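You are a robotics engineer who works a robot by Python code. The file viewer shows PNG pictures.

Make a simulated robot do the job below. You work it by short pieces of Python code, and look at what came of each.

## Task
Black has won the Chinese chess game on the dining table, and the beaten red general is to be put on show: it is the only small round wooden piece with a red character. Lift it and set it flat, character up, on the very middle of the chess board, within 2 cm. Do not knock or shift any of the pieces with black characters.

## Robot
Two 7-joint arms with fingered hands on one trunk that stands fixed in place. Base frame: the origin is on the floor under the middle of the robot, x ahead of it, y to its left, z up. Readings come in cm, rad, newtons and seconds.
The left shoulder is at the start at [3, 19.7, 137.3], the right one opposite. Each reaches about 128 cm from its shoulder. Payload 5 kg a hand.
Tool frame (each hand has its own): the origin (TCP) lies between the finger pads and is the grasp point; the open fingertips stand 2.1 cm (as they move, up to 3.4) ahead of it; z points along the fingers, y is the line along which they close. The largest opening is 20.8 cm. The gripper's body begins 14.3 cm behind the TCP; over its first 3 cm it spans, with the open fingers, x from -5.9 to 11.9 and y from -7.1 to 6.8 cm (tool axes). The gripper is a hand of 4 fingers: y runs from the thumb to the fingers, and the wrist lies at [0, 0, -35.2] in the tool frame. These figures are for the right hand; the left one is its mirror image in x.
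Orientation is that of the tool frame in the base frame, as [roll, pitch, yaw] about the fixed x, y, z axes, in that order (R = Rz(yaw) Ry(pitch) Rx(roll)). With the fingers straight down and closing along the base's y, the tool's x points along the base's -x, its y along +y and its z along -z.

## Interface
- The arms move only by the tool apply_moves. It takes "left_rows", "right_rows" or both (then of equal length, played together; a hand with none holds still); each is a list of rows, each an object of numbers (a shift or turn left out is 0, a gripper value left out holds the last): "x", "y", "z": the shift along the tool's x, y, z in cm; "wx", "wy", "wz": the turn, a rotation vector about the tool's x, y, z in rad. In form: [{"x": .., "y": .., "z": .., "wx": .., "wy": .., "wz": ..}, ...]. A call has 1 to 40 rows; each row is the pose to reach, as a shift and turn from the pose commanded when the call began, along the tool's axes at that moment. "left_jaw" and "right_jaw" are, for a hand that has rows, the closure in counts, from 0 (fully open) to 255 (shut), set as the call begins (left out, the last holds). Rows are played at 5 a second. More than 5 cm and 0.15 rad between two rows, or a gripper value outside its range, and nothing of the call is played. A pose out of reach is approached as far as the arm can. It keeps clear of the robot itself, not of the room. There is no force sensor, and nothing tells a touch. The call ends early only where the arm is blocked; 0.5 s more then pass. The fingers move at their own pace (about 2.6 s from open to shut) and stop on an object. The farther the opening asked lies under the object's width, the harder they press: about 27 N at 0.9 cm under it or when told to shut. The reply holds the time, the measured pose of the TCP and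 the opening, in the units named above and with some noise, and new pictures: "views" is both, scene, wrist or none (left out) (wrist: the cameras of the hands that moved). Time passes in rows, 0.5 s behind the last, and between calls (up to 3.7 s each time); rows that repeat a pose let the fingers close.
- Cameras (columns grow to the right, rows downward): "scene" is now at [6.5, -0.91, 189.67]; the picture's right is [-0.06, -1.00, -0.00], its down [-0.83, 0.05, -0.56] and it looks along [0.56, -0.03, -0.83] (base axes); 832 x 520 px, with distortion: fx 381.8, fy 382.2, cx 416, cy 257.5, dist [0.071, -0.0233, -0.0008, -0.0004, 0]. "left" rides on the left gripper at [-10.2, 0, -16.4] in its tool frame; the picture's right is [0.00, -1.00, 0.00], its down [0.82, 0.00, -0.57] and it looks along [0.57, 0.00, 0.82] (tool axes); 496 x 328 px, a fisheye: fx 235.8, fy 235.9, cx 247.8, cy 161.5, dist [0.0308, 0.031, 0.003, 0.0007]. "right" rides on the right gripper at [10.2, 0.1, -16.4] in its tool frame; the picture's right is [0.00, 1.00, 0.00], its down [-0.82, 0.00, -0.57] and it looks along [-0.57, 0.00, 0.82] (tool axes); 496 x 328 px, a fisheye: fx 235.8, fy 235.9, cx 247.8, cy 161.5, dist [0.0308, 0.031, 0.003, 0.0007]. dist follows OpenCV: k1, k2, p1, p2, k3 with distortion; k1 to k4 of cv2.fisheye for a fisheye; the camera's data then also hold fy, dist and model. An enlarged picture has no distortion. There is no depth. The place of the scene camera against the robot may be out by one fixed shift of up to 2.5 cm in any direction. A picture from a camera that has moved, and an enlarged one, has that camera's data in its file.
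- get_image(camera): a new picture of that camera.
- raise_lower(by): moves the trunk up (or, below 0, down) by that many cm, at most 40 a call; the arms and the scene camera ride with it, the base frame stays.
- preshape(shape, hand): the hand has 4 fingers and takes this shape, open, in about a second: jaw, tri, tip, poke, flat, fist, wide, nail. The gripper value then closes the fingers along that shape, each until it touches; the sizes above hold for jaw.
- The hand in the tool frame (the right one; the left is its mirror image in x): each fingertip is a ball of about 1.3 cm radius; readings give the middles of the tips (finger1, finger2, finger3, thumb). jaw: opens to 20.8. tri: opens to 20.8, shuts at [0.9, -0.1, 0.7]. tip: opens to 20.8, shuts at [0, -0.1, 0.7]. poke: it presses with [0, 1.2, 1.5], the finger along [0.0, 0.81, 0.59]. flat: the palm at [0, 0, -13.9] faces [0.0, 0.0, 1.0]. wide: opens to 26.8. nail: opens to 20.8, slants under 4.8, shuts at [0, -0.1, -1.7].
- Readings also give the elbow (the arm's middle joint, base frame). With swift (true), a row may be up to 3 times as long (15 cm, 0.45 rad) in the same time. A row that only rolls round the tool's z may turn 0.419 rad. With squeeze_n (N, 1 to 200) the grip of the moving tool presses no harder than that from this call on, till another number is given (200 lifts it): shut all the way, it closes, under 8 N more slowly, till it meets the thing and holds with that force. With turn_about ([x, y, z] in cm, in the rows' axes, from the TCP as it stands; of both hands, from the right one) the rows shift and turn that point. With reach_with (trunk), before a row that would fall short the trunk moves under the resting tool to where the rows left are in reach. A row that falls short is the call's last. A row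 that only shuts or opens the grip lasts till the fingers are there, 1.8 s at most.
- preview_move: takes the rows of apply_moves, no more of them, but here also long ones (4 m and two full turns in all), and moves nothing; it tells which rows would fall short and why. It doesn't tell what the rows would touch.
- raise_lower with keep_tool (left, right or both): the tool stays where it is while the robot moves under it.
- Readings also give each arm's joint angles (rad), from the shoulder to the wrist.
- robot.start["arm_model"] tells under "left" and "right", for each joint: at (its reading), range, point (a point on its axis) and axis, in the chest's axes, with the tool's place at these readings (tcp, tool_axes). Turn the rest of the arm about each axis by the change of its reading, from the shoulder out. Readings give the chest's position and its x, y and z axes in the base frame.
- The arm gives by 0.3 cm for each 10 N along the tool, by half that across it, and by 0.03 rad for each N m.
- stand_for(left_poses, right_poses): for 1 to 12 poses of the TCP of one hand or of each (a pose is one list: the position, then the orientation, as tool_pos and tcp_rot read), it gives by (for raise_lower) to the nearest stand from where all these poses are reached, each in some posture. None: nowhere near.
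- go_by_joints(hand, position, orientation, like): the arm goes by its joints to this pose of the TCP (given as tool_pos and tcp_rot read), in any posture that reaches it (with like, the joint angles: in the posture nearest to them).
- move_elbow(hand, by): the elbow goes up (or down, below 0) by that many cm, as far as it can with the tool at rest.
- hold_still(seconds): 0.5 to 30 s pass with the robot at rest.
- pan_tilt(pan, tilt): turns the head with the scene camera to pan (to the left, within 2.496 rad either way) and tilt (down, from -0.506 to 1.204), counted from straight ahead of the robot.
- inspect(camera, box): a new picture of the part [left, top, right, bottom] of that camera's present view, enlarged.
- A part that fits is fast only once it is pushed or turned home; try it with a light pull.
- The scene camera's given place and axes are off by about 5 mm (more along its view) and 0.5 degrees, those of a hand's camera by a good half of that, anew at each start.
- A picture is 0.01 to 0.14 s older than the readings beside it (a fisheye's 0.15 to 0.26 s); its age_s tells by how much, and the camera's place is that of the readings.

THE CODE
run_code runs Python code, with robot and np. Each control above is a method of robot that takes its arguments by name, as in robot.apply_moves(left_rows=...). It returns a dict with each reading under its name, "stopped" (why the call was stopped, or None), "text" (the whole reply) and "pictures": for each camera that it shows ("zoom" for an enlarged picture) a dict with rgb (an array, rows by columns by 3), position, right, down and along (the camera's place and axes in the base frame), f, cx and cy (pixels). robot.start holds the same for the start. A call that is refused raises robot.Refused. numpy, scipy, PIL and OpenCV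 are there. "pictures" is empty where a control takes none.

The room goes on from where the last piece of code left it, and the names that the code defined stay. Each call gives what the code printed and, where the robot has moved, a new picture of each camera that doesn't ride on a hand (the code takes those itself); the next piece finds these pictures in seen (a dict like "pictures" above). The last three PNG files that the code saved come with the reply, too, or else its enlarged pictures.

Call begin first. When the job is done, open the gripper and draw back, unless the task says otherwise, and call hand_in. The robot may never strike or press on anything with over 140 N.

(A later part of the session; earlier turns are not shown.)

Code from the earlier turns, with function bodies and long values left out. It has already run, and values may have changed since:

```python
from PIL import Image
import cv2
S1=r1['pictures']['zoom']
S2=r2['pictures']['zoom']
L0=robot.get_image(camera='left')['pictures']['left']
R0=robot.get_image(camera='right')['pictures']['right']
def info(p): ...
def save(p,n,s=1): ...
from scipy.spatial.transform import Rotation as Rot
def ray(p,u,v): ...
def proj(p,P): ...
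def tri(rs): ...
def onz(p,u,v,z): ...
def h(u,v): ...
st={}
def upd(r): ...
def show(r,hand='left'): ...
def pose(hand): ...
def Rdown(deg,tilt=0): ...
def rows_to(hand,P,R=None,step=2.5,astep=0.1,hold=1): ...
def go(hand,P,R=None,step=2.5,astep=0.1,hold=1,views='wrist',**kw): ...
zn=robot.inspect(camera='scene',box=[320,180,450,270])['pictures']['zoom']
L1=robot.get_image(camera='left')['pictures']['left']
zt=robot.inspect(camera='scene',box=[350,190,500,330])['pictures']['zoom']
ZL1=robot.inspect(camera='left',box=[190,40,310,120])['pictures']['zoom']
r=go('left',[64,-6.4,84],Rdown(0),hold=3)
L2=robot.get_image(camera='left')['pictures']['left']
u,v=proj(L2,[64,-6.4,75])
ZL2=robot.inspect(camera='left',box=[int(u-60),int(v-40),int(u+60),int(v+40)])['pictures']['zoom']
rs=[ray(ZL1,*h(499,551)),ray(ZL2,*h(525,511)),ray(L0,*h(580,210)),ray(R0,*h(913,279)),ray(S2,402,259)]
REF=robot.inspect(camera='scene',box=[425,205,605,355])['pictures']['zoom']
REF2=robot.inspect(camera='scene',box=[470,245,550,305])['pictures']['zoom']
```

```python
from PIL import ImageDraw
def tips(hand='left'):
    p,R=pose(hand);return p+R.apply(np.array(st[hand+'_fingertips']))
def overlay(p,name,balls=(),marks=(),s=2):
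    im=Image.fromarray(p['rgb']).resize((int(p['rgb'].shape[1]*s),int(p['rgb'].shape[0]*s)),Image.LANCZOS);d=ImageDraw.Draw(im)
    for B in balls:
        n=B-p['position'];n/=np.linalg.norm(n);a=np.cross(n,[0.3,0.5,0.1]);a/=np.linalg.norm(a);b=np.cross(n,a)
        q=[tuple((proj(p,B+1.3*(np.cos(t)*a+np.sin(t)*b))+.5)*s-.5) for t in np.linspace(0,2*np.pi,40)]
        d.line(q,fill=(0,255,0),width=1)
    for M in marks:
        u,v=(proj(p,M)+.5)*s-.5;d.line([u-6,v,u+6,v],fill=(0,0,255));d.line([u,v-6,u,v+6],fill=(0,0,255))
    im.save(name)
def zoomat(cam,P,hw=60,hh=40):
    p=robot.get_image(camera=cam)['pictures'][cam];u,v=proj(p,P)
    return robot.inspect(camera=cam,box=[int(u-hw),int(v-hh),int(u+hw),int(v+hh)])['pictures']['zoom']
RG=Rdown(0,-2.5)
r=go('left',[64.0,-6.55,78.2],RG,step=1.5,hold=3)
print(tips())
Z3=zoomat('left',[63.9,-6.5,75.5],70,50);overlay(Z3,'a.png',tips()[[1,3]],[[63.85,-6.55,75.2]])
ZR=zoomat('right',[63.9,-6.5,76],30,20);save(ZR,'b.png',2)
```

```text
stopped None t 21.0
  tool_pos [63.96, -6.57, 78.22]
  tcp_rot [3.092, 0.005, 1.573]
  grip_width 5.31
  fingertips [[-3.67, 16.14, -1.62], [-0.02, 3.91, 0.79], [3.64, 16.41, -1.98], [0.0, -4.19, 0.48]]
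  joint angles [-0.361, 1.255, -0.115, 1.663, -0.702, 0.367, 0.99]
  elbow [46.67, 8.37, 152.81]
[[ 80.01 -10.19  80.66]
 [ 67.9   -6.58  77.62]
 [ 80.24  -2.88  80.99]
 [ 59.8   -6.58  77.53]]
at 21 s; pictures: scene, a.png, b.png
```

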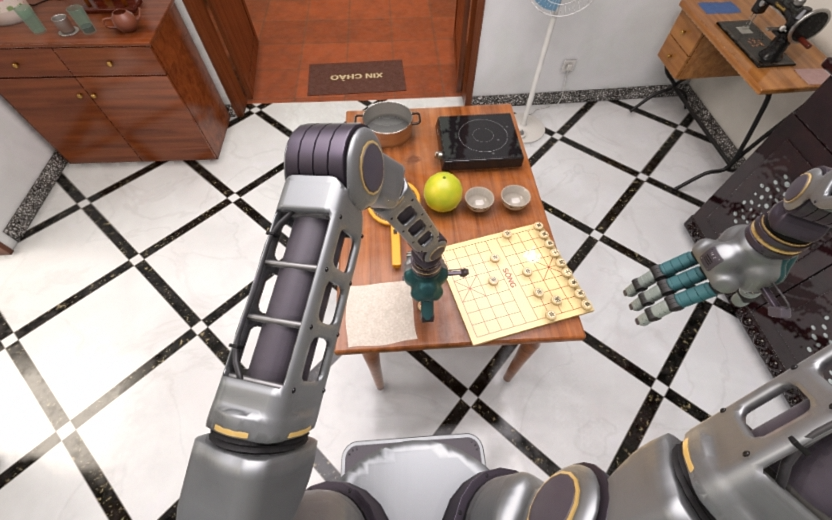

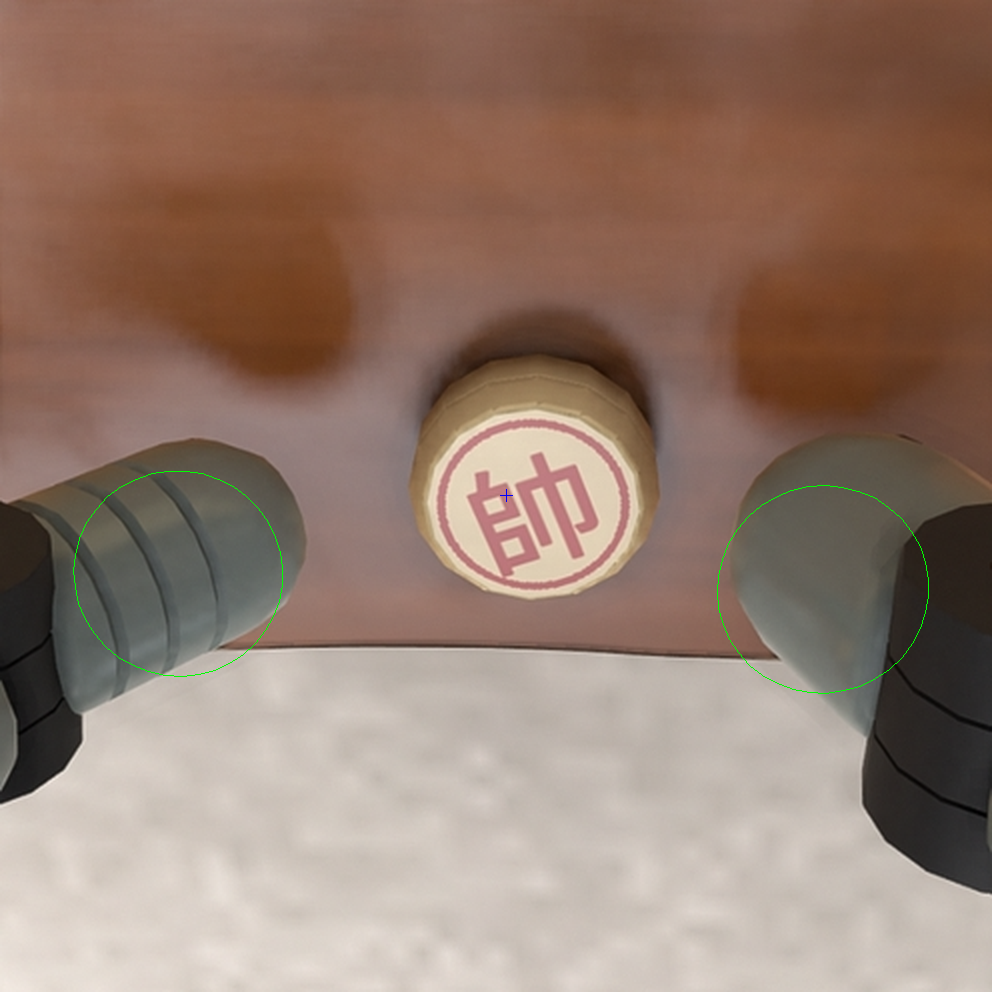

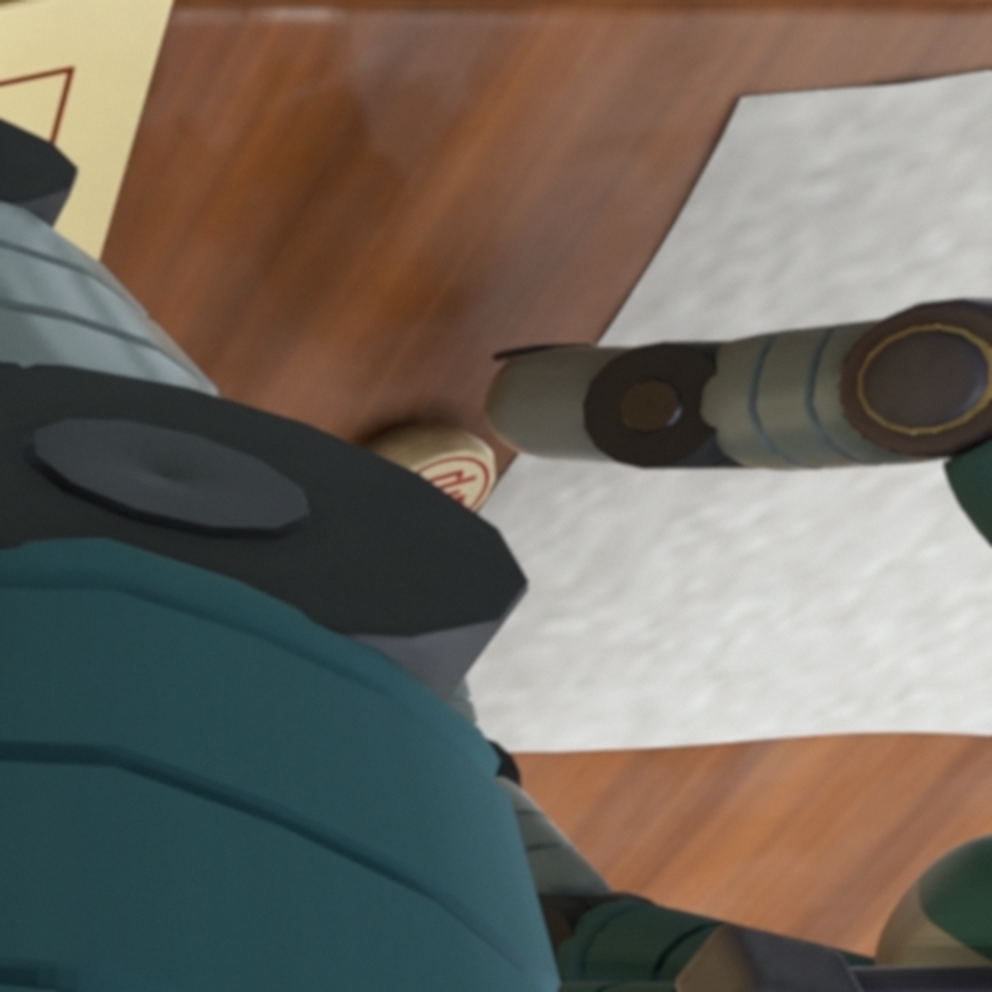

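```python
r=go('left',[63.9,-6.15,77.2],RG,step=1.0,hold=2,views='none')
def nudge(hand,d,n=1,hold=1,**kw):
    p,R=pose(hand);dl=R.inv().apply(np.array(d,float))
    rows=[dict(x=float(dl[0]*i/n),y=float(dl[1]*i/n),z=float(dl[2]*i/n)) for i in range(1,n+1)]
    rows+= [rows[-1]]*hold
    r=upd(robot.apply_moves(**{hand+'_rows':rows},**kw))
    print(r['stopped'],st[hand+'_tool_pos'],st[hand+'_tcp_rot'],st[hand+'_grip_width'],st[hand+'_fingertips'][1],st[hand+'_fingertips'][3])
    return r
for i in range(4):
    nudge('left',[0,0,-0.25])
print(tips())
Z4=zoomat('left',[63.9,-6.2,75.3],70,50);overlay(Z4,'a.png',tips()[[1,3]],[[63.85,-6.1,75.3]])
```

```text
stopped None t 21.9
  tool_pos [63.9, -6.19, 77.28]
  tcp_rot [3.1, 0.0, 1.566]
  grip_width 5.31
  fingertips [[-3.67, 16.14, -1.62], [-0.02, 3.91, 0.79], [3.64, 16.41, -1.98], [0.0, -4.19, 0.48]]
  joint angles [-0.351, 1.269, -0.115, 1.649, -0.703, 0.372, 0.977]
  elbow [47.35, 8.55, 152.52]
None [63.85, -6.1, 77.0] [3.1, -0.002, 1.566] 5.31 [-0.02, 3.91, 0.79] [0.0, -4.19, 0.48]
None [63.76, -6.06, 76.63] [3.1, -0.002, 1.566] 5.31 [-0.02, 3.91, 0.79] [0.0, -4.19, 0.48]
None [63.74, -6.0, 76.63] [3.1, -0.002, 1.564] 5.31 [-0.02, 3.91, 0.79] [0.0, -4.19, 0.48]
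None [63.78, -6.01, 76.58] [3.104, -0.004, 1.564] 5.37 [-0.02, 3.91, 0.79] [0.0, -4.19, 0.48]
[[79.82 -9.8  78.79]
 [67.72 -6.05 75.94]
 [80.13 -2.49 79.19]
 [59.61 -5.98 75.94]]
at 24 s; pictures: scene, a.png
```

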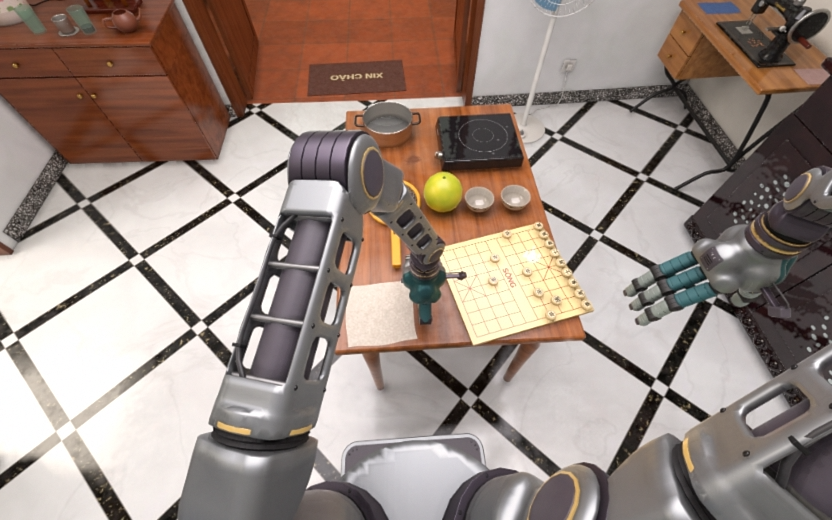

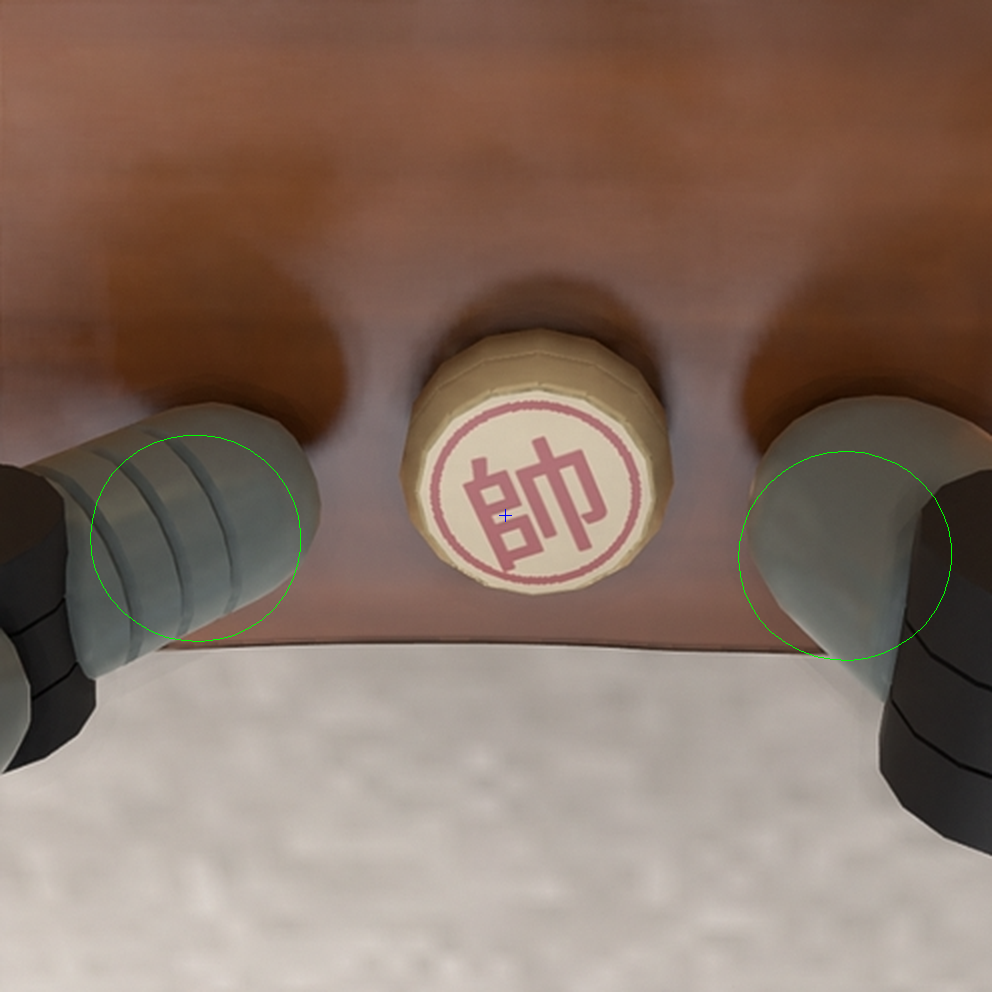

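```python
nudge('left',[0,0,0.42])
from scipy.optimize import least_squares
def ring(p,u,v,rad):
    im=p['rgb'].astype(float);red=(im[...,0]-im[...,1])/(im[...,0]+1)
    P=[]
    from scipy.ndimage import map_coordinates
    for t in np.linspace(0,2*np.pi,72,endpoint=False):
        rr=np.linspace(0.88,1.08,41);U=u+rad[0]*rr*np.cos(t);V=v+rad[1]*rr*np.sin(t)
        g=map_coordinates(red,[V,U],order=1);w=np.clip(g-0.5*(g.max()+g.min()),0,None)
        P.append([(U*w).sum()/w.sum(),(V*w).sum()/w.sum()])
    return np.array(P)
views=[(ZL1,h(499,551),(32,32.5)),(ZL2,h(525,511),(44.5,42)),(Z3,h(533,505),(46.5,41)),(Z4,h(535,492),(50.5,44))]
RP=[ring(p,*c,rad) for p,c,rad in views]
for P in RP: print(cv2.fitEllipse(P.astype(np.float32)))
def corr(p,x):
    q=dict(p);C=np.c_[p['right'],p['down'],p['along']]
    q['position']=p['position']+C@x[:3];C2=C@Rot.from_rotvec(x[3:6]).as_matrix()
    q['right'],q['down'],q['along']=C2.T;return q
T4=np.array([[67.72,-6.05,75.94],[59.61,-5.98,75.94]])
obs=[('c1',L0,h(546,94)),('c1',L1,h(371,208)),('c2',L0,h(546,299)),('c2',L1,h(630,196)),('c2',L2,h(673,254)),
('c3',L0,h(314,115)),('c3',L1,h(410,396)),('c3',L2,h(394,476)),('c4',L0,h(356,307)),('c4',L1,h(612,388)),('c4',L2,h(632,469))]
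names=['c1','c2','c3','c4']
def res(x):
    c=x[6:9];rr=x[9];zc=x[10];out=[]
    for (p,_,_),P in zip(views,RP):
        q=corr(p,x);out+=[(np.linalg.norm((onz(q,*a,c[2])-c))-rr)/0.03 for a in P[::6]]
    out+=list((proj(corr(L0,x),c)-h(580,210))/0.5)
    for n,p,uv in obs:
        i=names.index(n);out+=list((proj(corr(p,x),[x[11+2*i],x[12+2*i],zc])-uv)/0.7)
    q=corr(Z4,x)
    out+=list((proj(q,T4[0])-h(215,506))/5)+list((proj(q,T4[1])-h(864,510))/5)
    out+=list(x[:3]/0.3)+list(x[3:6]/0.005)
    return np.array(out)
x0=np.r_[np.zeros(6),63.8,-6.1,75.3,1.3,74,75,-2.8,52.8,-4,73,20,52,18]
s=least_squares(res,x0);print(s.x[:6].round(4).tolist(),s.x[6:],s.cost);XC=s.x[:6]
print(np.sqrt(np.diag(np.linalg.inv(s.jac.T@s.jac))))
q=corr(Z4,XC)
print('top face r',[np.linalg.norm(onz(q,*h(*a),s.x[8])-s.x[6:9]) for a in [(417,490),(655,490),(537,388),(535,592)]])
for a in [(540,384),(540,353),(540,328)]:
    print(a,[(round(z,1),round(np.linalg.norm(onz(q,*h(*a),s.x[8]-z)[:2]-s.x[6:8]),2)) for z in np.arange(0,1.9,.2)])
```

```text
None [64.01, -6.15, 76.58] [3.102, -0.002, 1.568] 5.16 [-0.02, 3.91, 0.79] [-0.06, -4.19, 0.6]
((248.98716735839844, 275.15826416015625), (62.968563079833984, 64.01998138427734), 10.551139831542969)
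((261.9862060546875, 254.62945556640625), (83.26543426513672, 88.24578857421875), 85.81440734863281)
((266.1436767578125, 251.8092803955078), (81.28845977783203, 92.08454895019531), 93.17594146728516)
((267.3213806152344, 245.93984985351562), (87.6077651977539, 100.78777313232422), 93.06266021728516)
[0.0822, 0.191, 0.7629, -0.0049, -0.0048, -0.0071] [63.57 -5.98 75.24  1.25 74.09 74.45 -2.27 52.9  -3.59 73.17 19.25 51.42
 17.9 ] 112.28208786638997
[0.08 0.09 0.18 0.   0.   0.   0.05 0.06 0.15 0.01 0.2  0.1  0.11 0.1
 0.1  0.13 0.16 0.14 0.17]
top face r [np.float64(1.4174099460533238), np.float64(1.5349414398468035), np.float64(1.4436110058988707), np.float64(1.4653296387111532)]
(540, 384) [(np.float64(0.0), np.float64(1.5)), (np.float64(0.2), np.float64(1.4)), (np.float64(0.4), np.float64(1.3)), (np.float64(0.6), np.float64(1.2)), (np.float64(0.8), np.float64(1.11)), (np.float64(1.0), np.float64(1.01)), (np.float64(1.2), np.float64(0.91)), (np.float64(1.4), np.float64(0.81)), (np.float64(1.6), np.float64(0.72)), (np.float64(1.8), np.float64(0.62))]
(540, 353) [(np.float64(0.0), np.float64(1.9)), (np.float64(0.2), np.float64(1.8)), (np.float64(0.4), np.float64(1.71)), (np.float64(0.6), np.float64(1.62)), (np.float64(0.8), np.float64(1.52)), (np.float64(1.0), np.float64(1.43)), (np.float64(1.2), np.float64(1.34)), (np.float64(1.4), np.float64(1.24)), (np.float64(1.6), np.float64(1.15)), (np.float64(1.8), np.float64(1.06))]
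(540, 328) [(np.float64(0.0), np.float64(2.21)), (np.float64(0.2), np.float64(2.12)), (np.float64(0.4), np.float64(2.03)), (np.float64(0.6), np.float64(1.94)), (np.float64(0.8), np.float64(1.85)), (np.float64(1.0), np.float64(1.76)), (np.float64(1.2), np.float64(1.67)), (np.float64(1.4), np.float64(1.58)), (np.float64(1.6), np.float64(1.49)), (np.float64(1.8), np.float64(1.4))]
at 25 s; pictures: scene
```

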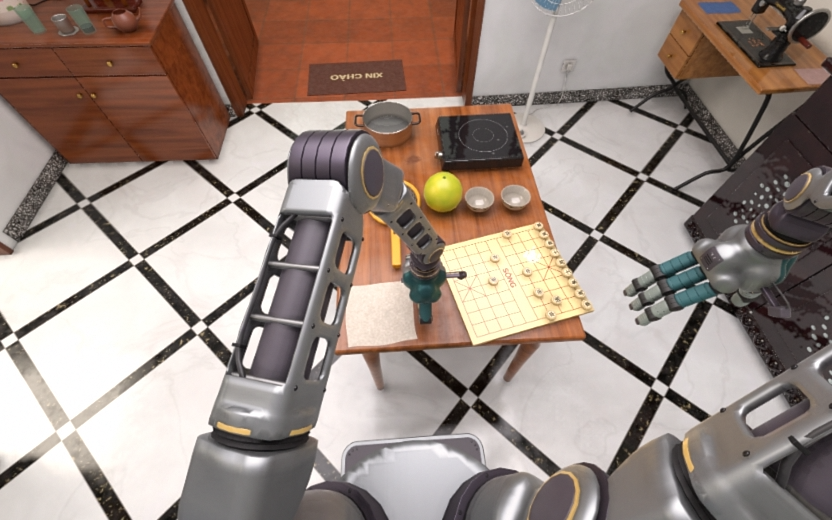

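```python
r=go('left',[63.8,-6.1,88],Rdown(0),step=2,views='none')
rows=[dict(wz=float(a)) for a in np.linspace(0,np.pi,17)[1:]]
print(robot.preview_move(left_rows=rows)['text'])
r=upd(robot.apply_moves(left_rows=rows+[rows[-1]]));show(r)
r=upd(robot.preshape(shape='nail',hand='left'))
r=go('left',[63.7,-6.1,84],Rdown(180),left_jaw=197,hold=10)
L5=robot.get_image(camera='left')['pictures']['left'];save(L5,'a.png',2)
Z5=zoomat('left',[63.8,-6.1,75.3],70,50);overlay(Z5,'b.png',tips()[[1,3]],[[63.8,-6.1,75.3]])
```

```text
stopped None t 26.6
  tool_pos [63.72, -6.13, 88.0]
  tcp_rot [-3.14, -0.006, 1.566]
  grip_width 5.36
  fingertips [[-3.67, 16.14, -1.62], [-0.02, 3.91, 0.79], [3.64, 16.41, -1.98], [0.01, -4.21, 0.54]]
  joint angles [-0.326, 1.087, -0.017, 1.71, -0.648, 0.55, 0.902]
  elbow [45.15, 12.7, 159.52]
every row is in reach
left fingertips at the last pose, as now bent (base frame): [[47.5, -2.3, 89.6], [59.7, -6.1, 87.2], [47.2, -9.7, 90.0], [67.8, -6.1, 87.6]]
stopped None t 30.2
  tool_pos [63.77, -6.12, 88.0]
  tcp_rot [3.139, 0.007, -1.576]
  grip_width 5.39
  fingertips [[-3.67, 16.14, -1.62], [-0.02, 3.91, 0.79], [3.64, 16.41, -1.98], [0.01, -4.21, 0.54]]
  joint angles [0.066, 1.178, 0.503, 1.707, -1.239, 0.876, -1.89]
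  elbow [48.82, 25.7, 151.05]
stopped None t 34.1
  tool_pos [63.59, -5.79, 83.92]
  tcp_rot [-3.137, 0.002, -1.573]
  grip_width 5.24
  fingertips [[-3.71, 15.82, -1.39], [-0.01, 3.62, -1.56], [3.64, 16.41, -1.98], [-0.01, -3.87, -1.37]]
  joint angles [0.068, 1.234, 0.464, 1.689, -1.292, 0.827, -1.857]
  elbow [49.53, 24.97, 148.32]
at 34 s; pictures: scene, a.png, b.png
```

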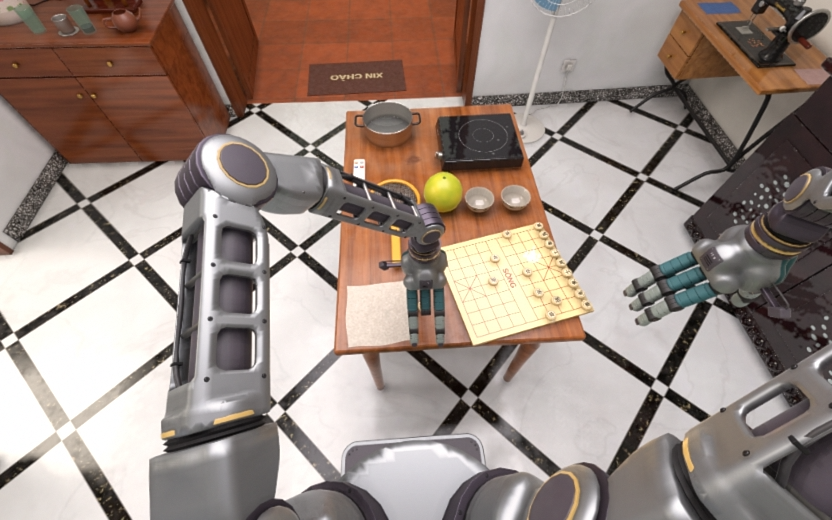

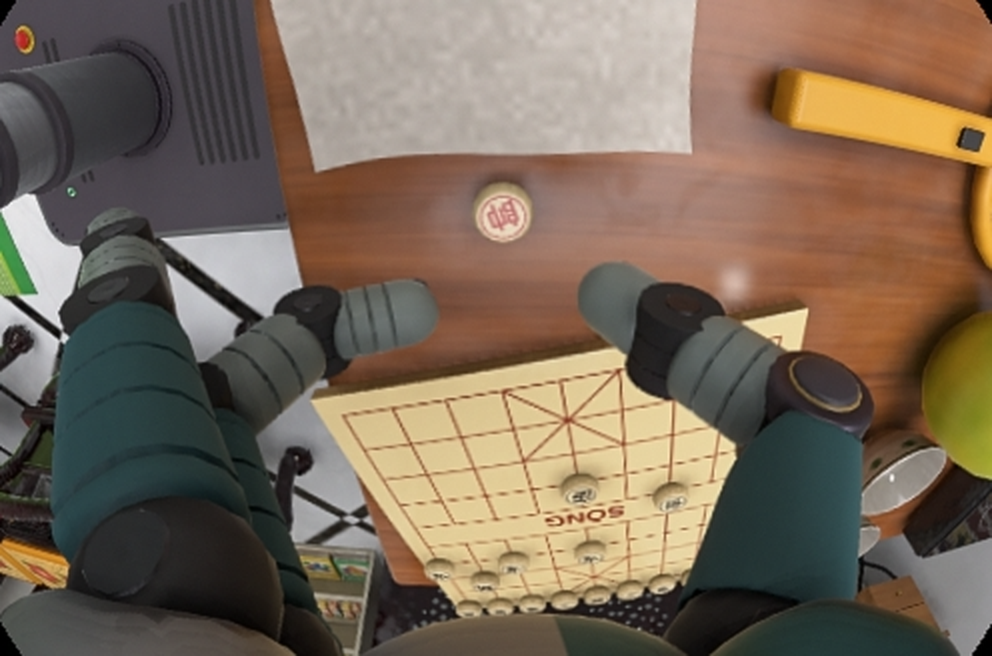

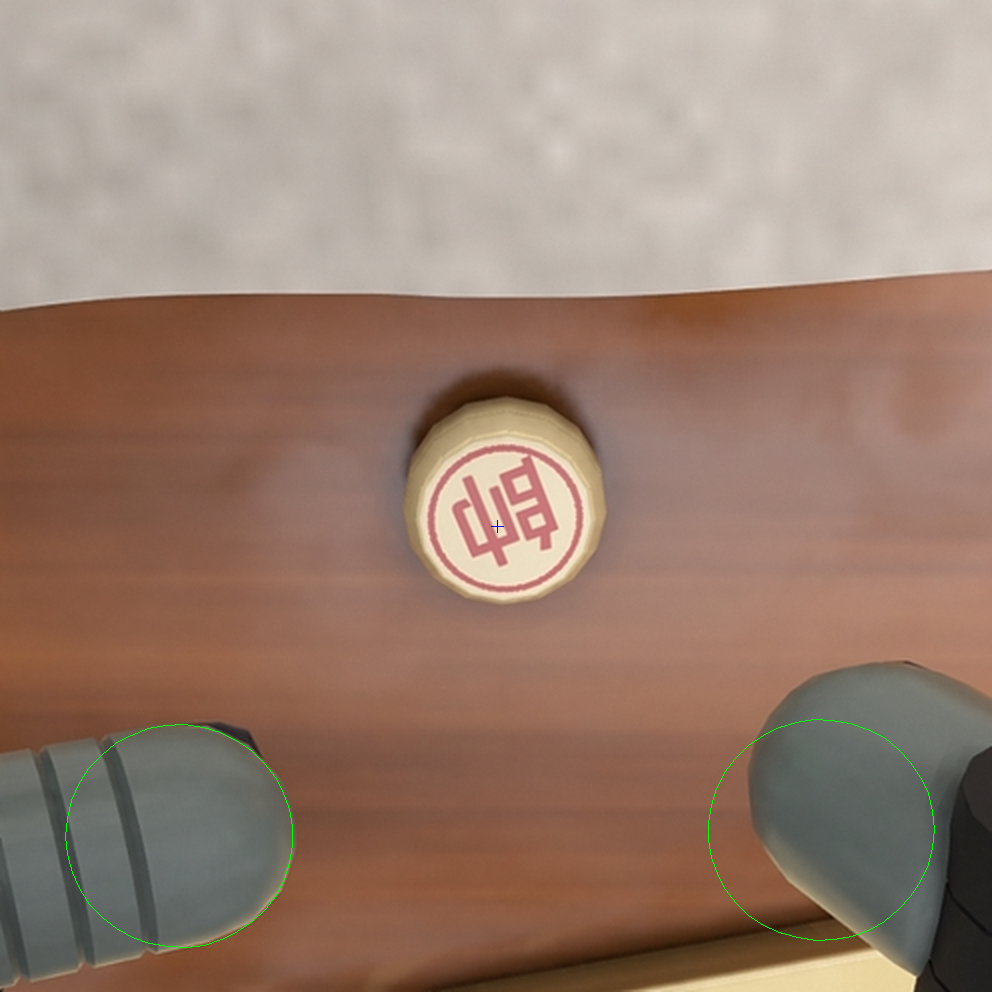

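```python
r=go('left',[63.75,-6.1,78.5],Rdown(180,-1.0),step=1.5,hold=5)
Z6=zoomat('left',[63.8,-6.1,76.5],80,50);overlay(Z6,'a.png',tips()[[1,3]],[[63.8,-6.1,75.3]])
print(tips())
print(tri([ray(ZL2,262,254.6),ray(Z5,*h(505,518))]),tri([ray(corr(ZL2,XC),262,254.6),ray(corr(Z5,XC),*h(505,518))]))
print(robot.preview_move(left_rows=rows_to('left',[72.7,-37.3,76],Rdown(167,-1),step=4))['text'])
```

```text
stopped None t 36.1
  tool_pos [63.76, -6.39, 78.34]
  tcp_rot [3.121, 0.002, -1.573]
  grip_width 4.72
  fingertips [[-3.67, 16.35, -2.01], [-0.01, 3.62, -1.56], [3.64, 16.41, -1.98], [0.03, -3.84, -1.78]]
  joint angles [0.077, 1.337, 0.445, 1.599, -1.309, 0.817, -1.885]
  elbow [50.49, 23.69, 143.32]
[[ 47.46  -2.69  80.69]
 [ 60.17  -6.38  79.97]
 [ 47.39 -10.    80.65]
 [ 67.64  -6.43  80.04]]
(array([63.77, -6.28, 74.51]), [0.17, 0.17]) (array([63.77, -6.28, 75.77]), [0.06, 0.06])
left hand would fall short: row 9, 10 (row 9: the arm is stretched; short by 1.9 cm and 0.017 rad; the last pose is in reach with the trunk moved by -10.0 cm; with reach_with the robot looks for a place from which the rows are in reach)
left fingertips at the last pose, as now bent (base frame): [[57.8, -30.0, 78.4], [69.4, -36.4, 77.8], [56.1, -37.2, 78.4], [76.7, -38.1, 77.9]]
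at 36 s; pictures: scene, a.png
```

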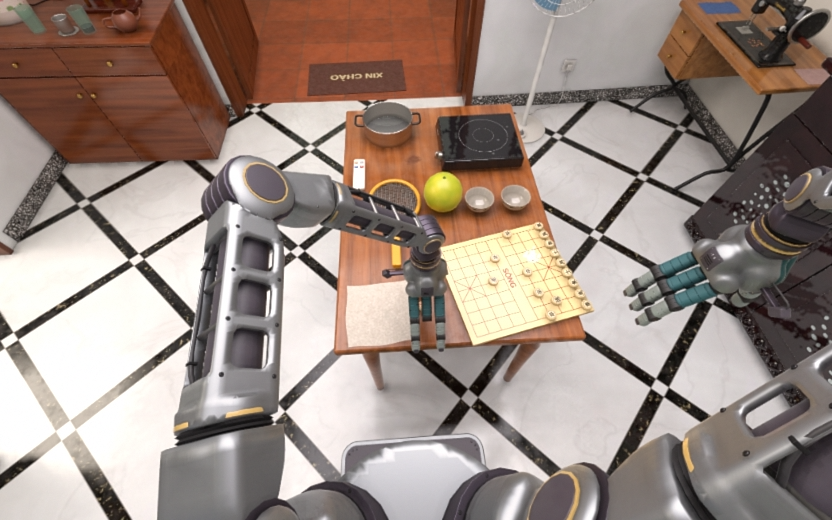

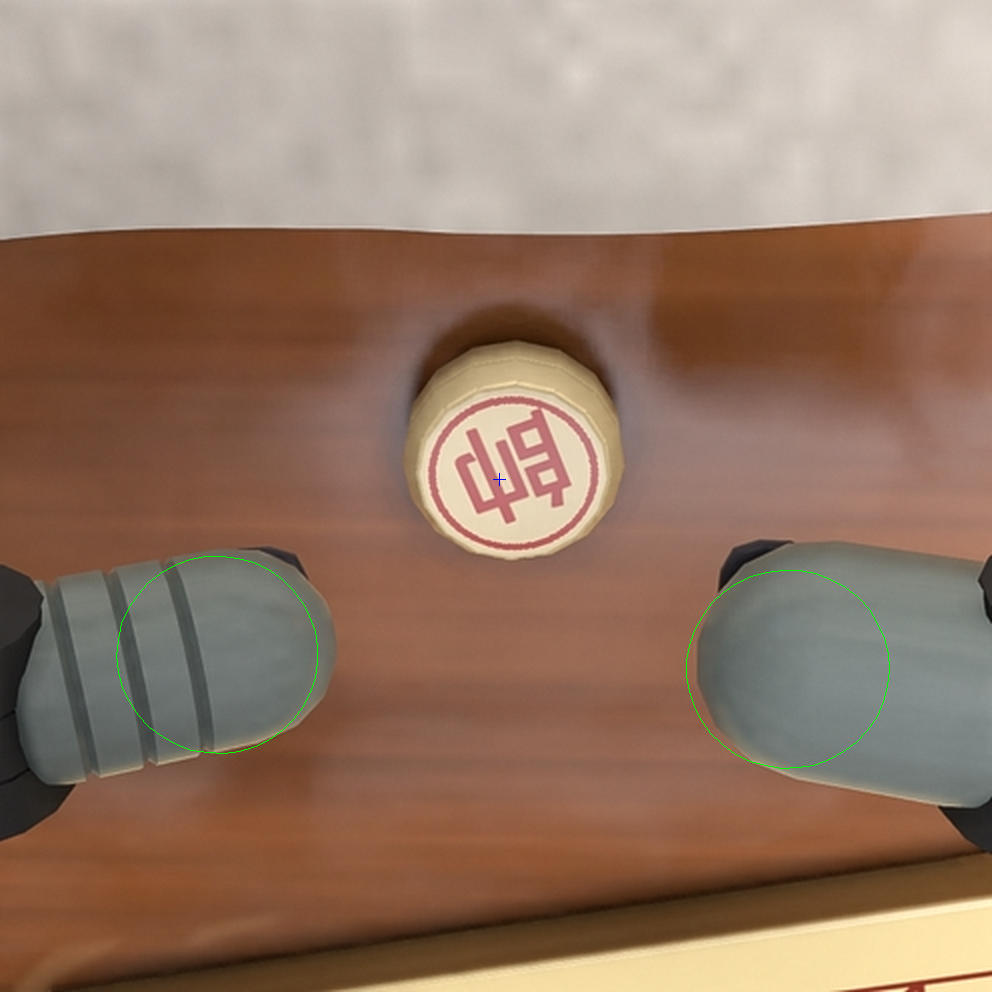

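```python
nudge('left',[0,0,5],n=3)
r=upd(robot.raise_lower(by=-16,keep_tool='both'));show(r);show(r,'right');print(r['chest position'])
print(robot.preview_move(left_rows=rows_to('left',[72.7,-37.3,75],Rdown(167,-1),step=4))['text'])
print(robot.preview_move(left_rows=rows_to('left',[75.7,-40.3,86],Rdown(167,-1),step=4))['text'])
```

```text
None [63.9, -6.42, 83.37] [3.121, 0.002, -1.573] 4.72 [-0.01, 3.62, -1.56] [0.03, -3.84, -1.78]
stopped None t 40.1
  tool_pos [63.78, -6.4, 83.43]
  tcp_rot [3.121, 0.002, -1.573]
  grip_width 4.72
  fingertips [[-3.67, 16.35, -2.01], [-0.01, 3.62, -1.56], [3.64, 16.41, -1.98], [0.03, -3.84, -1.78]]
  joint angles [0.082, 1.04, 0.628, 1.728, -1.098, 1.018, -1.965]
  elbow [46.13, 27.6, 140.83]
stopped None t 40.1
  tool_pos [44.81, -65.92, 108.17]
  tcp_rot [3.139, -0.001, -3.141]
  grip_width 20.77
  fingertips [[3.77, 11.57, 0.9], [0.02, 11.64, 0.98], [-3.72, 11.64, 0.92], [0.02, -11.86, 0.64]]
  joint angles [0.625, 0.147, -0.093, 1.742, -0.288, 1.037, -2.166]
  elbow [12.21, -42.04, 162.92]
[0.48, -0.31, 121.12]
every row is in reach
left fingertips at the last pose, as now bent (base frame): [[57.8, -30.1, 77.3], [69.4, -36.5, 76.7], [56.1, -37.3, 77.3], [76.7, -38.2, 76.8]]
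left hand would fall short: row 10, 11 (row 10: the arm is stretched; short by 2.6 cm and 0.017 rad; no clear posture reaches the last pose from here; it does with the tool turned by [-0.122, -0.506, 0.0] rad about the base axes; with reach_with the robot looks for a place from which the rows are in reach)
left fingertips at the last pose, as now bent (base frame): [[60.7, -33.1, 88.3], [72.4, -39.5, 87.7], [59.1, -40.3, 88.3], [79.7, -41.1, 87.8]]
at 40 s; pictures: scene
```

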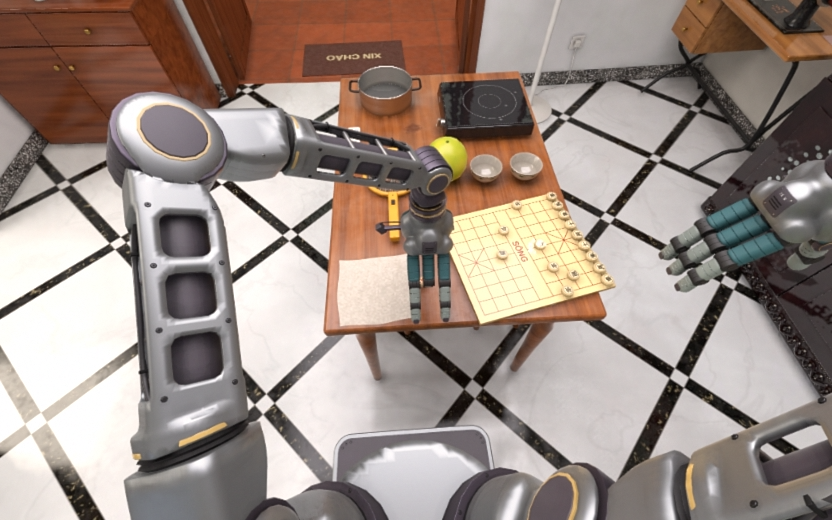

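```python
rows=rows_to('left',[72.6,-37.3,85],Rdown(167,-1),step=2.5,hold=3)
t=robot.preview_move(left_rows=rows)['text'];print(t)
if 'every row' in t:
    r=upd(robot.apply_moves(left_rows=rows));show(r)
    L7=robot.get_image(camera='left')['pictures']['left'];save(L7,'a.png',2)
    Z7=zoomat('left',[72.7,-37.3,76],110,80);overlay(Z7,'b.png',[],[[72.7,-37.3,75.3]])
```

```text
every row is in reach
left fingertips at the last pose, as now bent (base frame): [[57.6, -30.1, 87.3], [69.3, -36.5, 86.7], [56.0, -37.3, 87.3], [76.6, -38.2, 86.8]]
stopped None t 44.2
  tool_pos [72.76, -37.37, 84.95]
  tcp_rot [3.128, -0.001, -1.791]
  grip_width 4.72
  fingertips [[-3.67, 16.35, -2.01], [-0.01, 3.62, -1.56], [3.64, 16.41, -1.98], [0.03, -3.84, -1.78]]
  joint angles [-0.445, 1.562, 0.705, 0.646, -1.023, 1.393, -2.395]
  elbow [44.84, -2.79, 126.76]
at 44 s; pictures: scene, a.png, b.png
```

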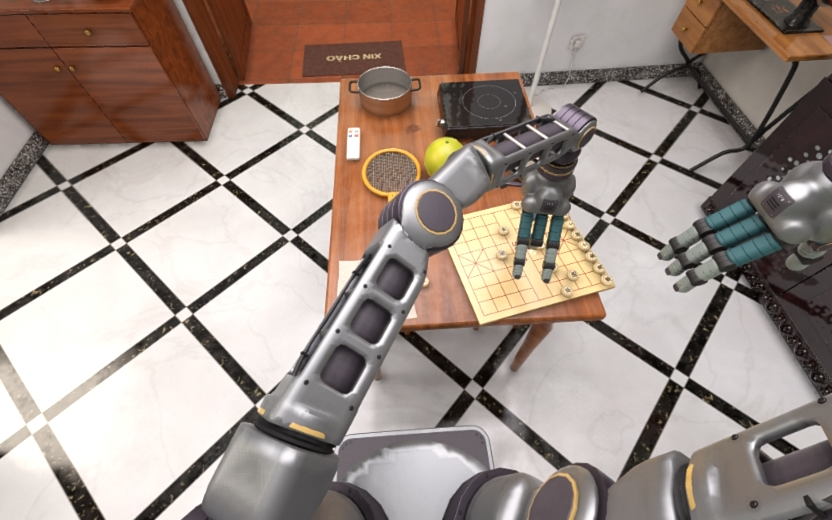

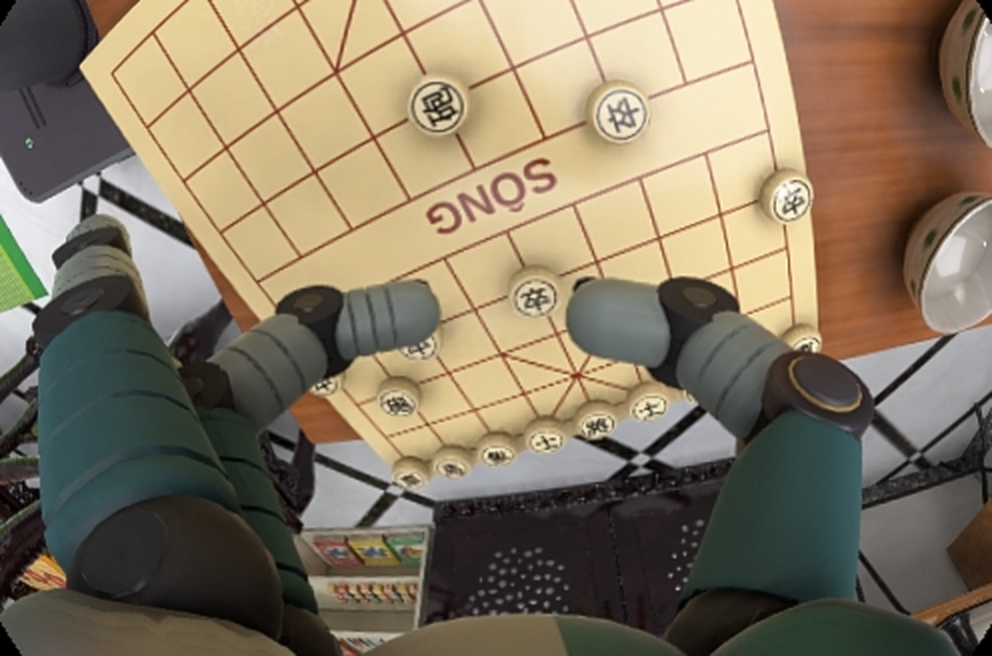

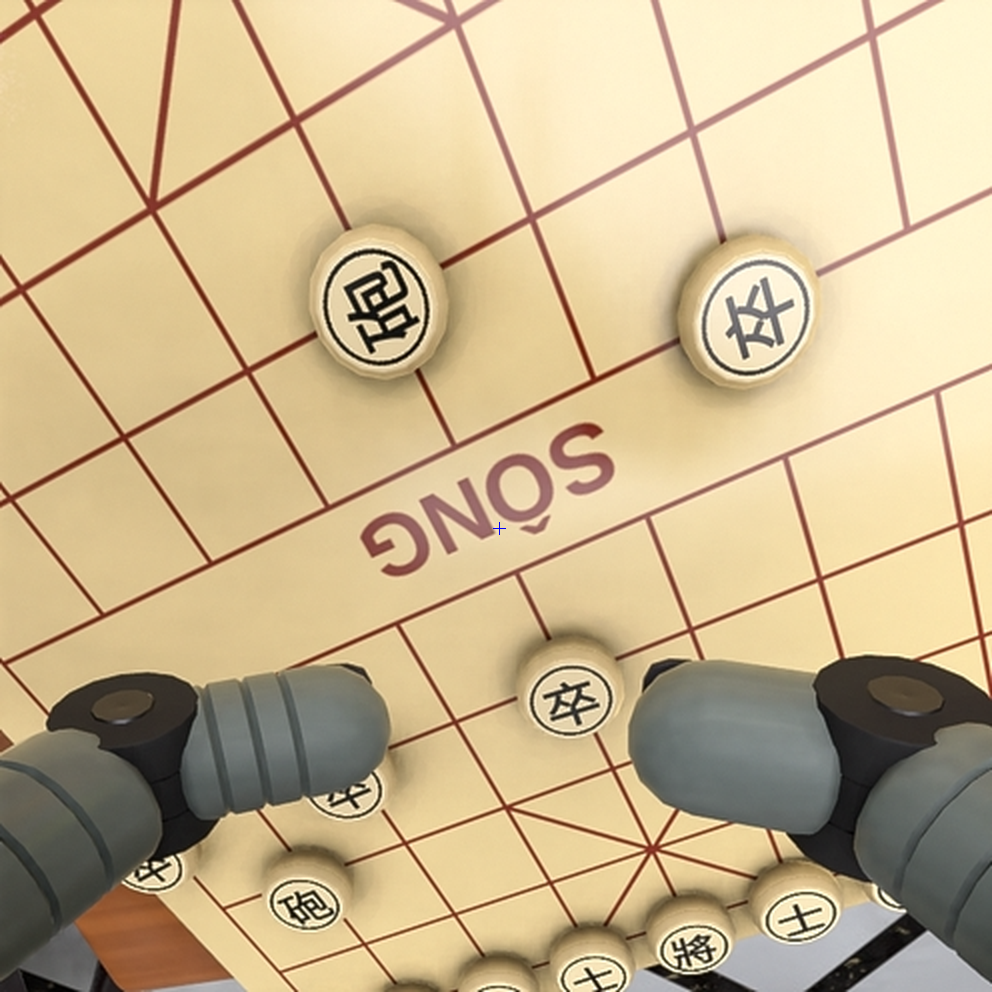

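```python
for z in (75.0,75.3,75.6):
    a=onz(Z7,*h(455,445),z);b=onz(Z7,*h(518,572),z);print(z,(a+b)/2,np.linalg.norm(a-b))
    q=corr(Z7,XC);a=onz(q,*h(455,445),z);b=onz(q,*h(518,572),z);print('   corr',(a+b)/2,np.linalg.norm(a-b))
print(tri([ray(Z7,*h(652,849)),ray(L0,*h(957,147)),ray(R0,*h(529,371))]))
for k,uv in dict(can=(377,305),p1=(756,318),p2=(570,700)).items(): print(k,onz(corr(Z7,XC),*h(*uv),76.7))
r=go('left',[63.75,-6.2,84],Rdown(180,-1),step=2.5,hold=2)
r=go('left',[63.7,-6.2,75.6],Rdown(180,-1),step=1.5,hold=3)
print(tips())
Z8=zoomat('left',[63.8,-6.2,75.8],70,50);overlay(Z8,'a.png',tips()[[1,3]],[[63.8,-6.2,75.4]])
```

```text
75.0 [ 72.45 -36.8   75.  ] 4.386086815432855
   corr [ 72.24 -37.31  75.  ] 4.309924328580112
75.3 [ 72.48 -36.69  75.3 ] 4.336357939974437
   corr [ 72.27 -37.21  75.3 ] 4.260080937610214
75.6 [ 72.51 -36.59  75.6 ] 4.2866290645160126
   corr [ 72.3 -37.1  75.6] 4.210237546640306
(array([ 75.82, -51.26,  75.28]), [0.16, 0.4, 0.24])
can [ 70.88 -31.05  76.7 ]
p1 [ 79.95 -33.28  76.7 ]
p2 [ 73.65 -43.29  76.7 ]
stopped None t 48.2
  tool_pos [63.76, -5.94, 84.12]
  tcp_rot [3.123, -0.001, -1.574]
  grip_width 4.72
  fingertips [[-3.67, 16.35, -2.01], [-0.01, 3.62, -1.56], [3.64, 16.41, -1.98], [0.03, -3.84, -1.78]]
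  joint angles [0.093, 1.028, 0.635, 1.735, -1.093, 1.021, -1.976]
  elbow [45.89, 28.5, 141.41]
stopped None t 50.3
  tool_pos [63.83, -6.36, 75.68]
  tcp_rot [3.123, -0.001, -1.574]
  grip_width 4.72
  fingertips [[-3.67, 16.35, -2.01], [-0.01, 3.62, -1.56], [3.64, 16.41, -1.98], [0.03, -3.84, -1.78]]
  joint angles [0.082, 1.143, 0.557, 1.703, -1.185, 0.934, -1.93]
  elbow [48.15, 26.45, 136.19]
[[47.53 -2.64 77.99]
 [60.24 -6.34 77.31]
 [47.45 -9.95 77.97]
 [67.7  -6.4  77.39]]
at 50 s; pictures: scene, a.png
```

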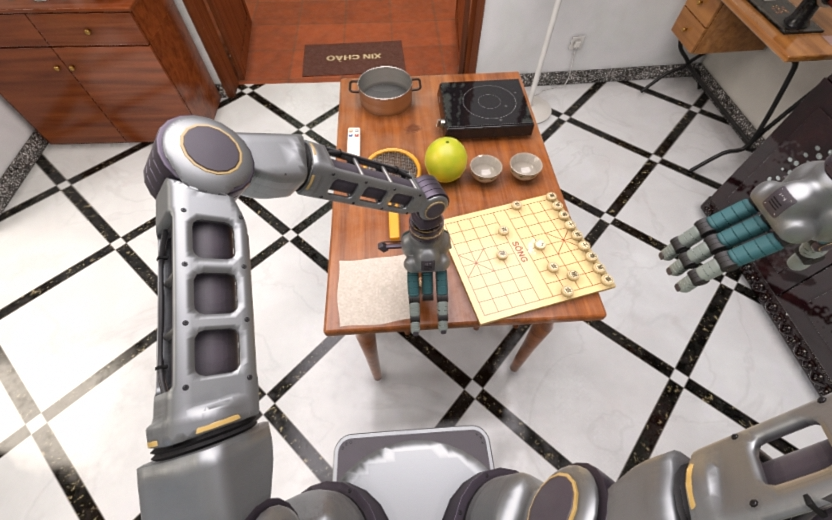

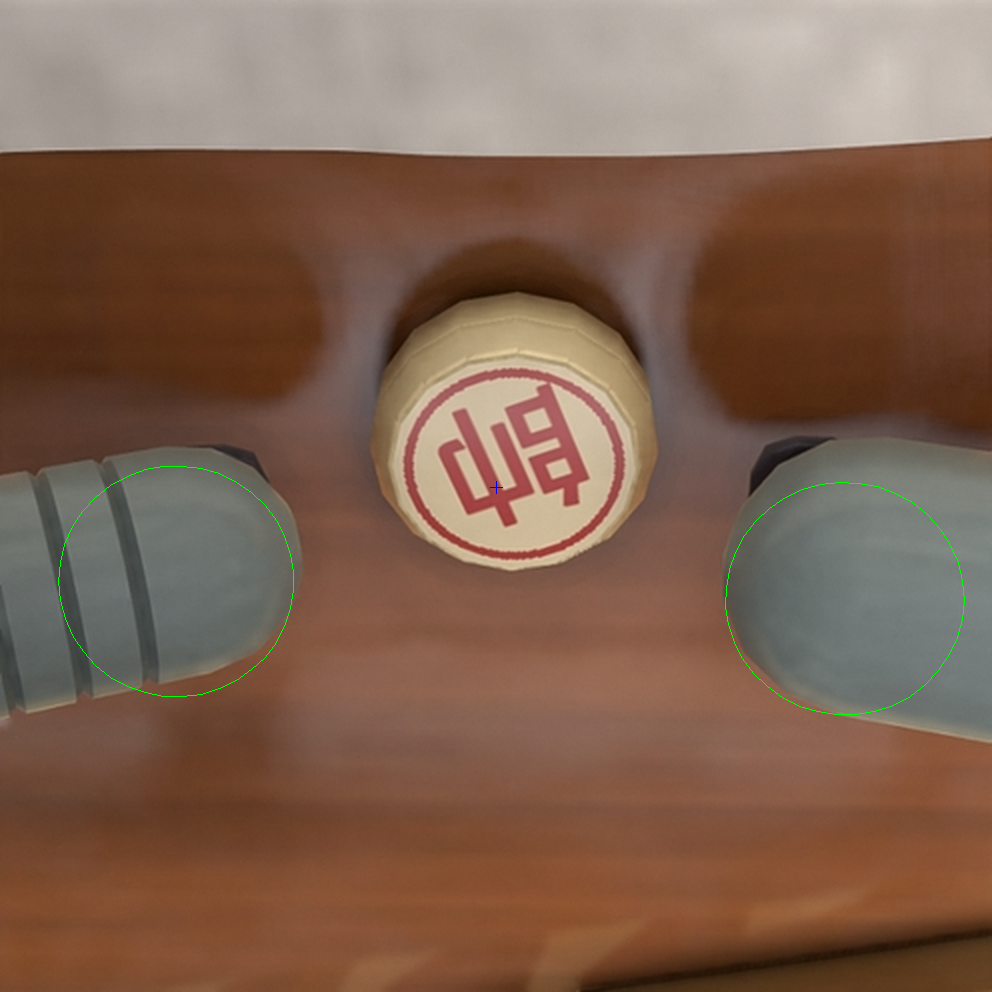

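```python
nudge('left',[0,0.1,-0.7],n=2)
zs=[st['left_tool_pos'][2]]
for i in range(5):
    nudge('left',[0,0,-0.25]);zs.append(st['left_tool_pos'][2])
    if zs[-2]-zs[-1]<0.1 and zs[-1]<74.7: break
print(zs,tips())
Z9=zoomat('left',[63.8,-6.2,75.4],70,50);overlay(Z9,'a.png',tips()[[1,3]],[[63.8,-6.2,75.4]])
```

```text
None [63.83, -6.22, 74.75] [3.123, 0.001, -1.574] 4.72 [-0.01, 3.62, -1.56] [0.03, -3.84, -1.78]
None [63.81, -6.35, 74.58] [3.123, -0.001, -1.574] 4.72 [-0.01, 3.62, -1.56] [0.03, -3.84, -1.78]
None [63.83, -6.34, 74.35] [3.123, -0.001, -1.574] 4.72 [-0.01, 3.62, -1.56] [0.03, -3.84, -1.78]
None [63.85, -6.29, 74.18] [3.123, -0.001, -1.574] 4.72 [-0.01, 3.62, -1.56] [0.03, -3.84, -1.78]
None [63.79, -6.24, 73.76] [3.123, -0.001, -1.574] 4.72 [-0.01, 3.62, -1.56] [0.03, -3.84, -1.78]
None [63.85, -6.33, 73.72] [3.127, -0.001, -1.575] 4.72 [-0.01, 3.62, -1.56] [0.04, -3.89, -1.94]
[74.75, 74.58, 74.35, 74.18, 73.76, 73.72] [[47.55 -2.59 75.96]
 [60.25 -6.3  75.33]
 [47.46 -9.9  75.94]
 [67.77 -6.38 75.6 ]]
at 54 s; pictures: scene, a.png
```

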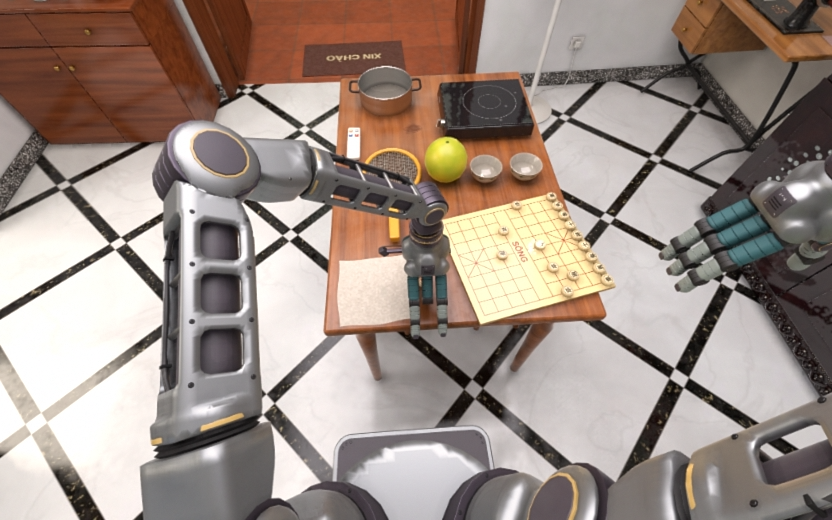

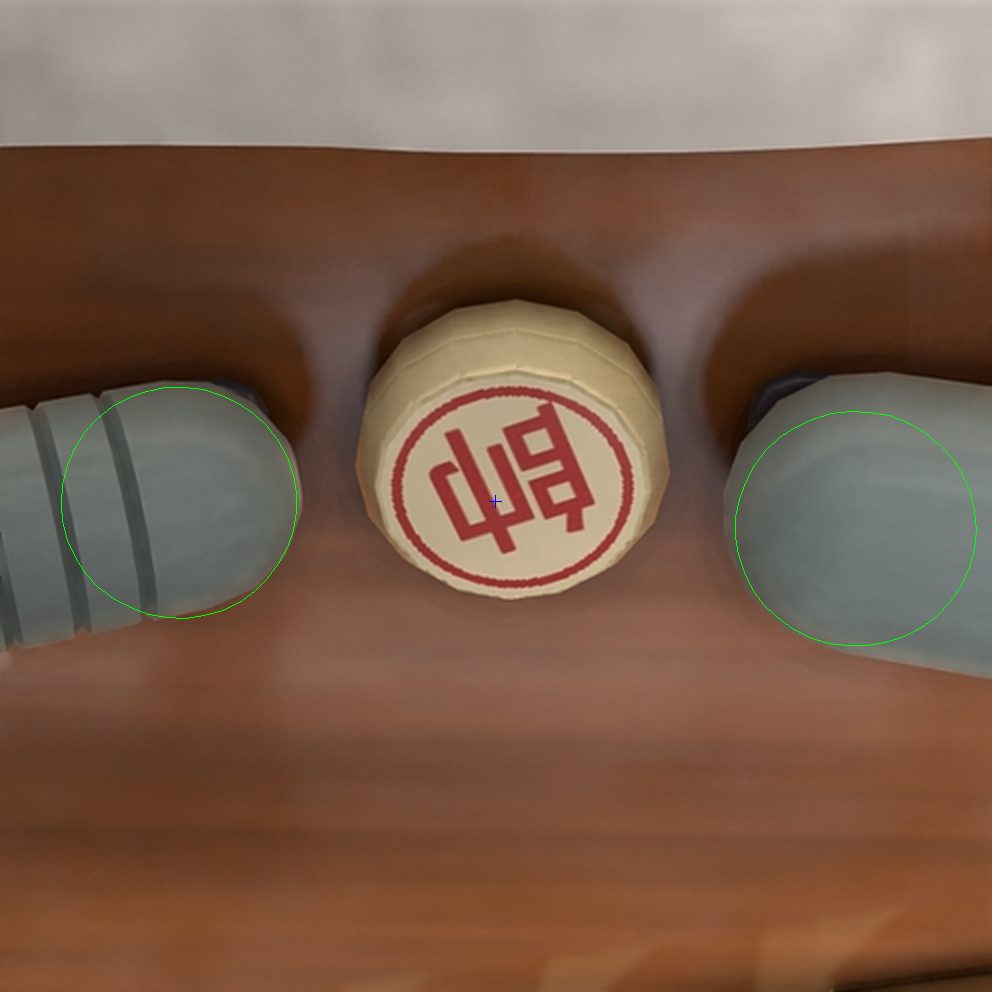

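```python
r=nudge('left',[0,0.03,0.05],n=1,hold=9,left_jaw=255,squeeze_n=5)
print(r['text'][:400])
Z10=zoomat('left',[63.8,-6.2,75.4],70,50);overlay(Z10,'a.png',tips()[[1,3]],[[63.8,-6.2,75.4]])
```

```text
None [63.36, -6.24, 73.82] [3.112, 0.006, -1.575] 2.84 [-0.08, 2.6, -1.56] [0.04, -3.22, -1.74]
time_s: 56.0
left_tool_pos: [63.36, -6.24, 73.82]
left_tcp_rot: [3.112, 0.006, -1.575]
left_grip_width: 2.84
left_shape: nail
left_fingertips: [[-3.71, 14.41, -0.32], [-0.08, 2.6, -1.56], [3.7, 14.24, -0.41], [0.04, -3.22, -1.74]]
left_joint angles: [0.079, 1.168, 0.539, 1.695, -1.194, 0.922, -1.927]
left_elbow: [48.42, 26.26, 135.34]
right_tool_pos: [44.72, -65.92, 108.21]
right_tcp_rot: [3.139,
at 56 s; pictures: scene, a.png
```

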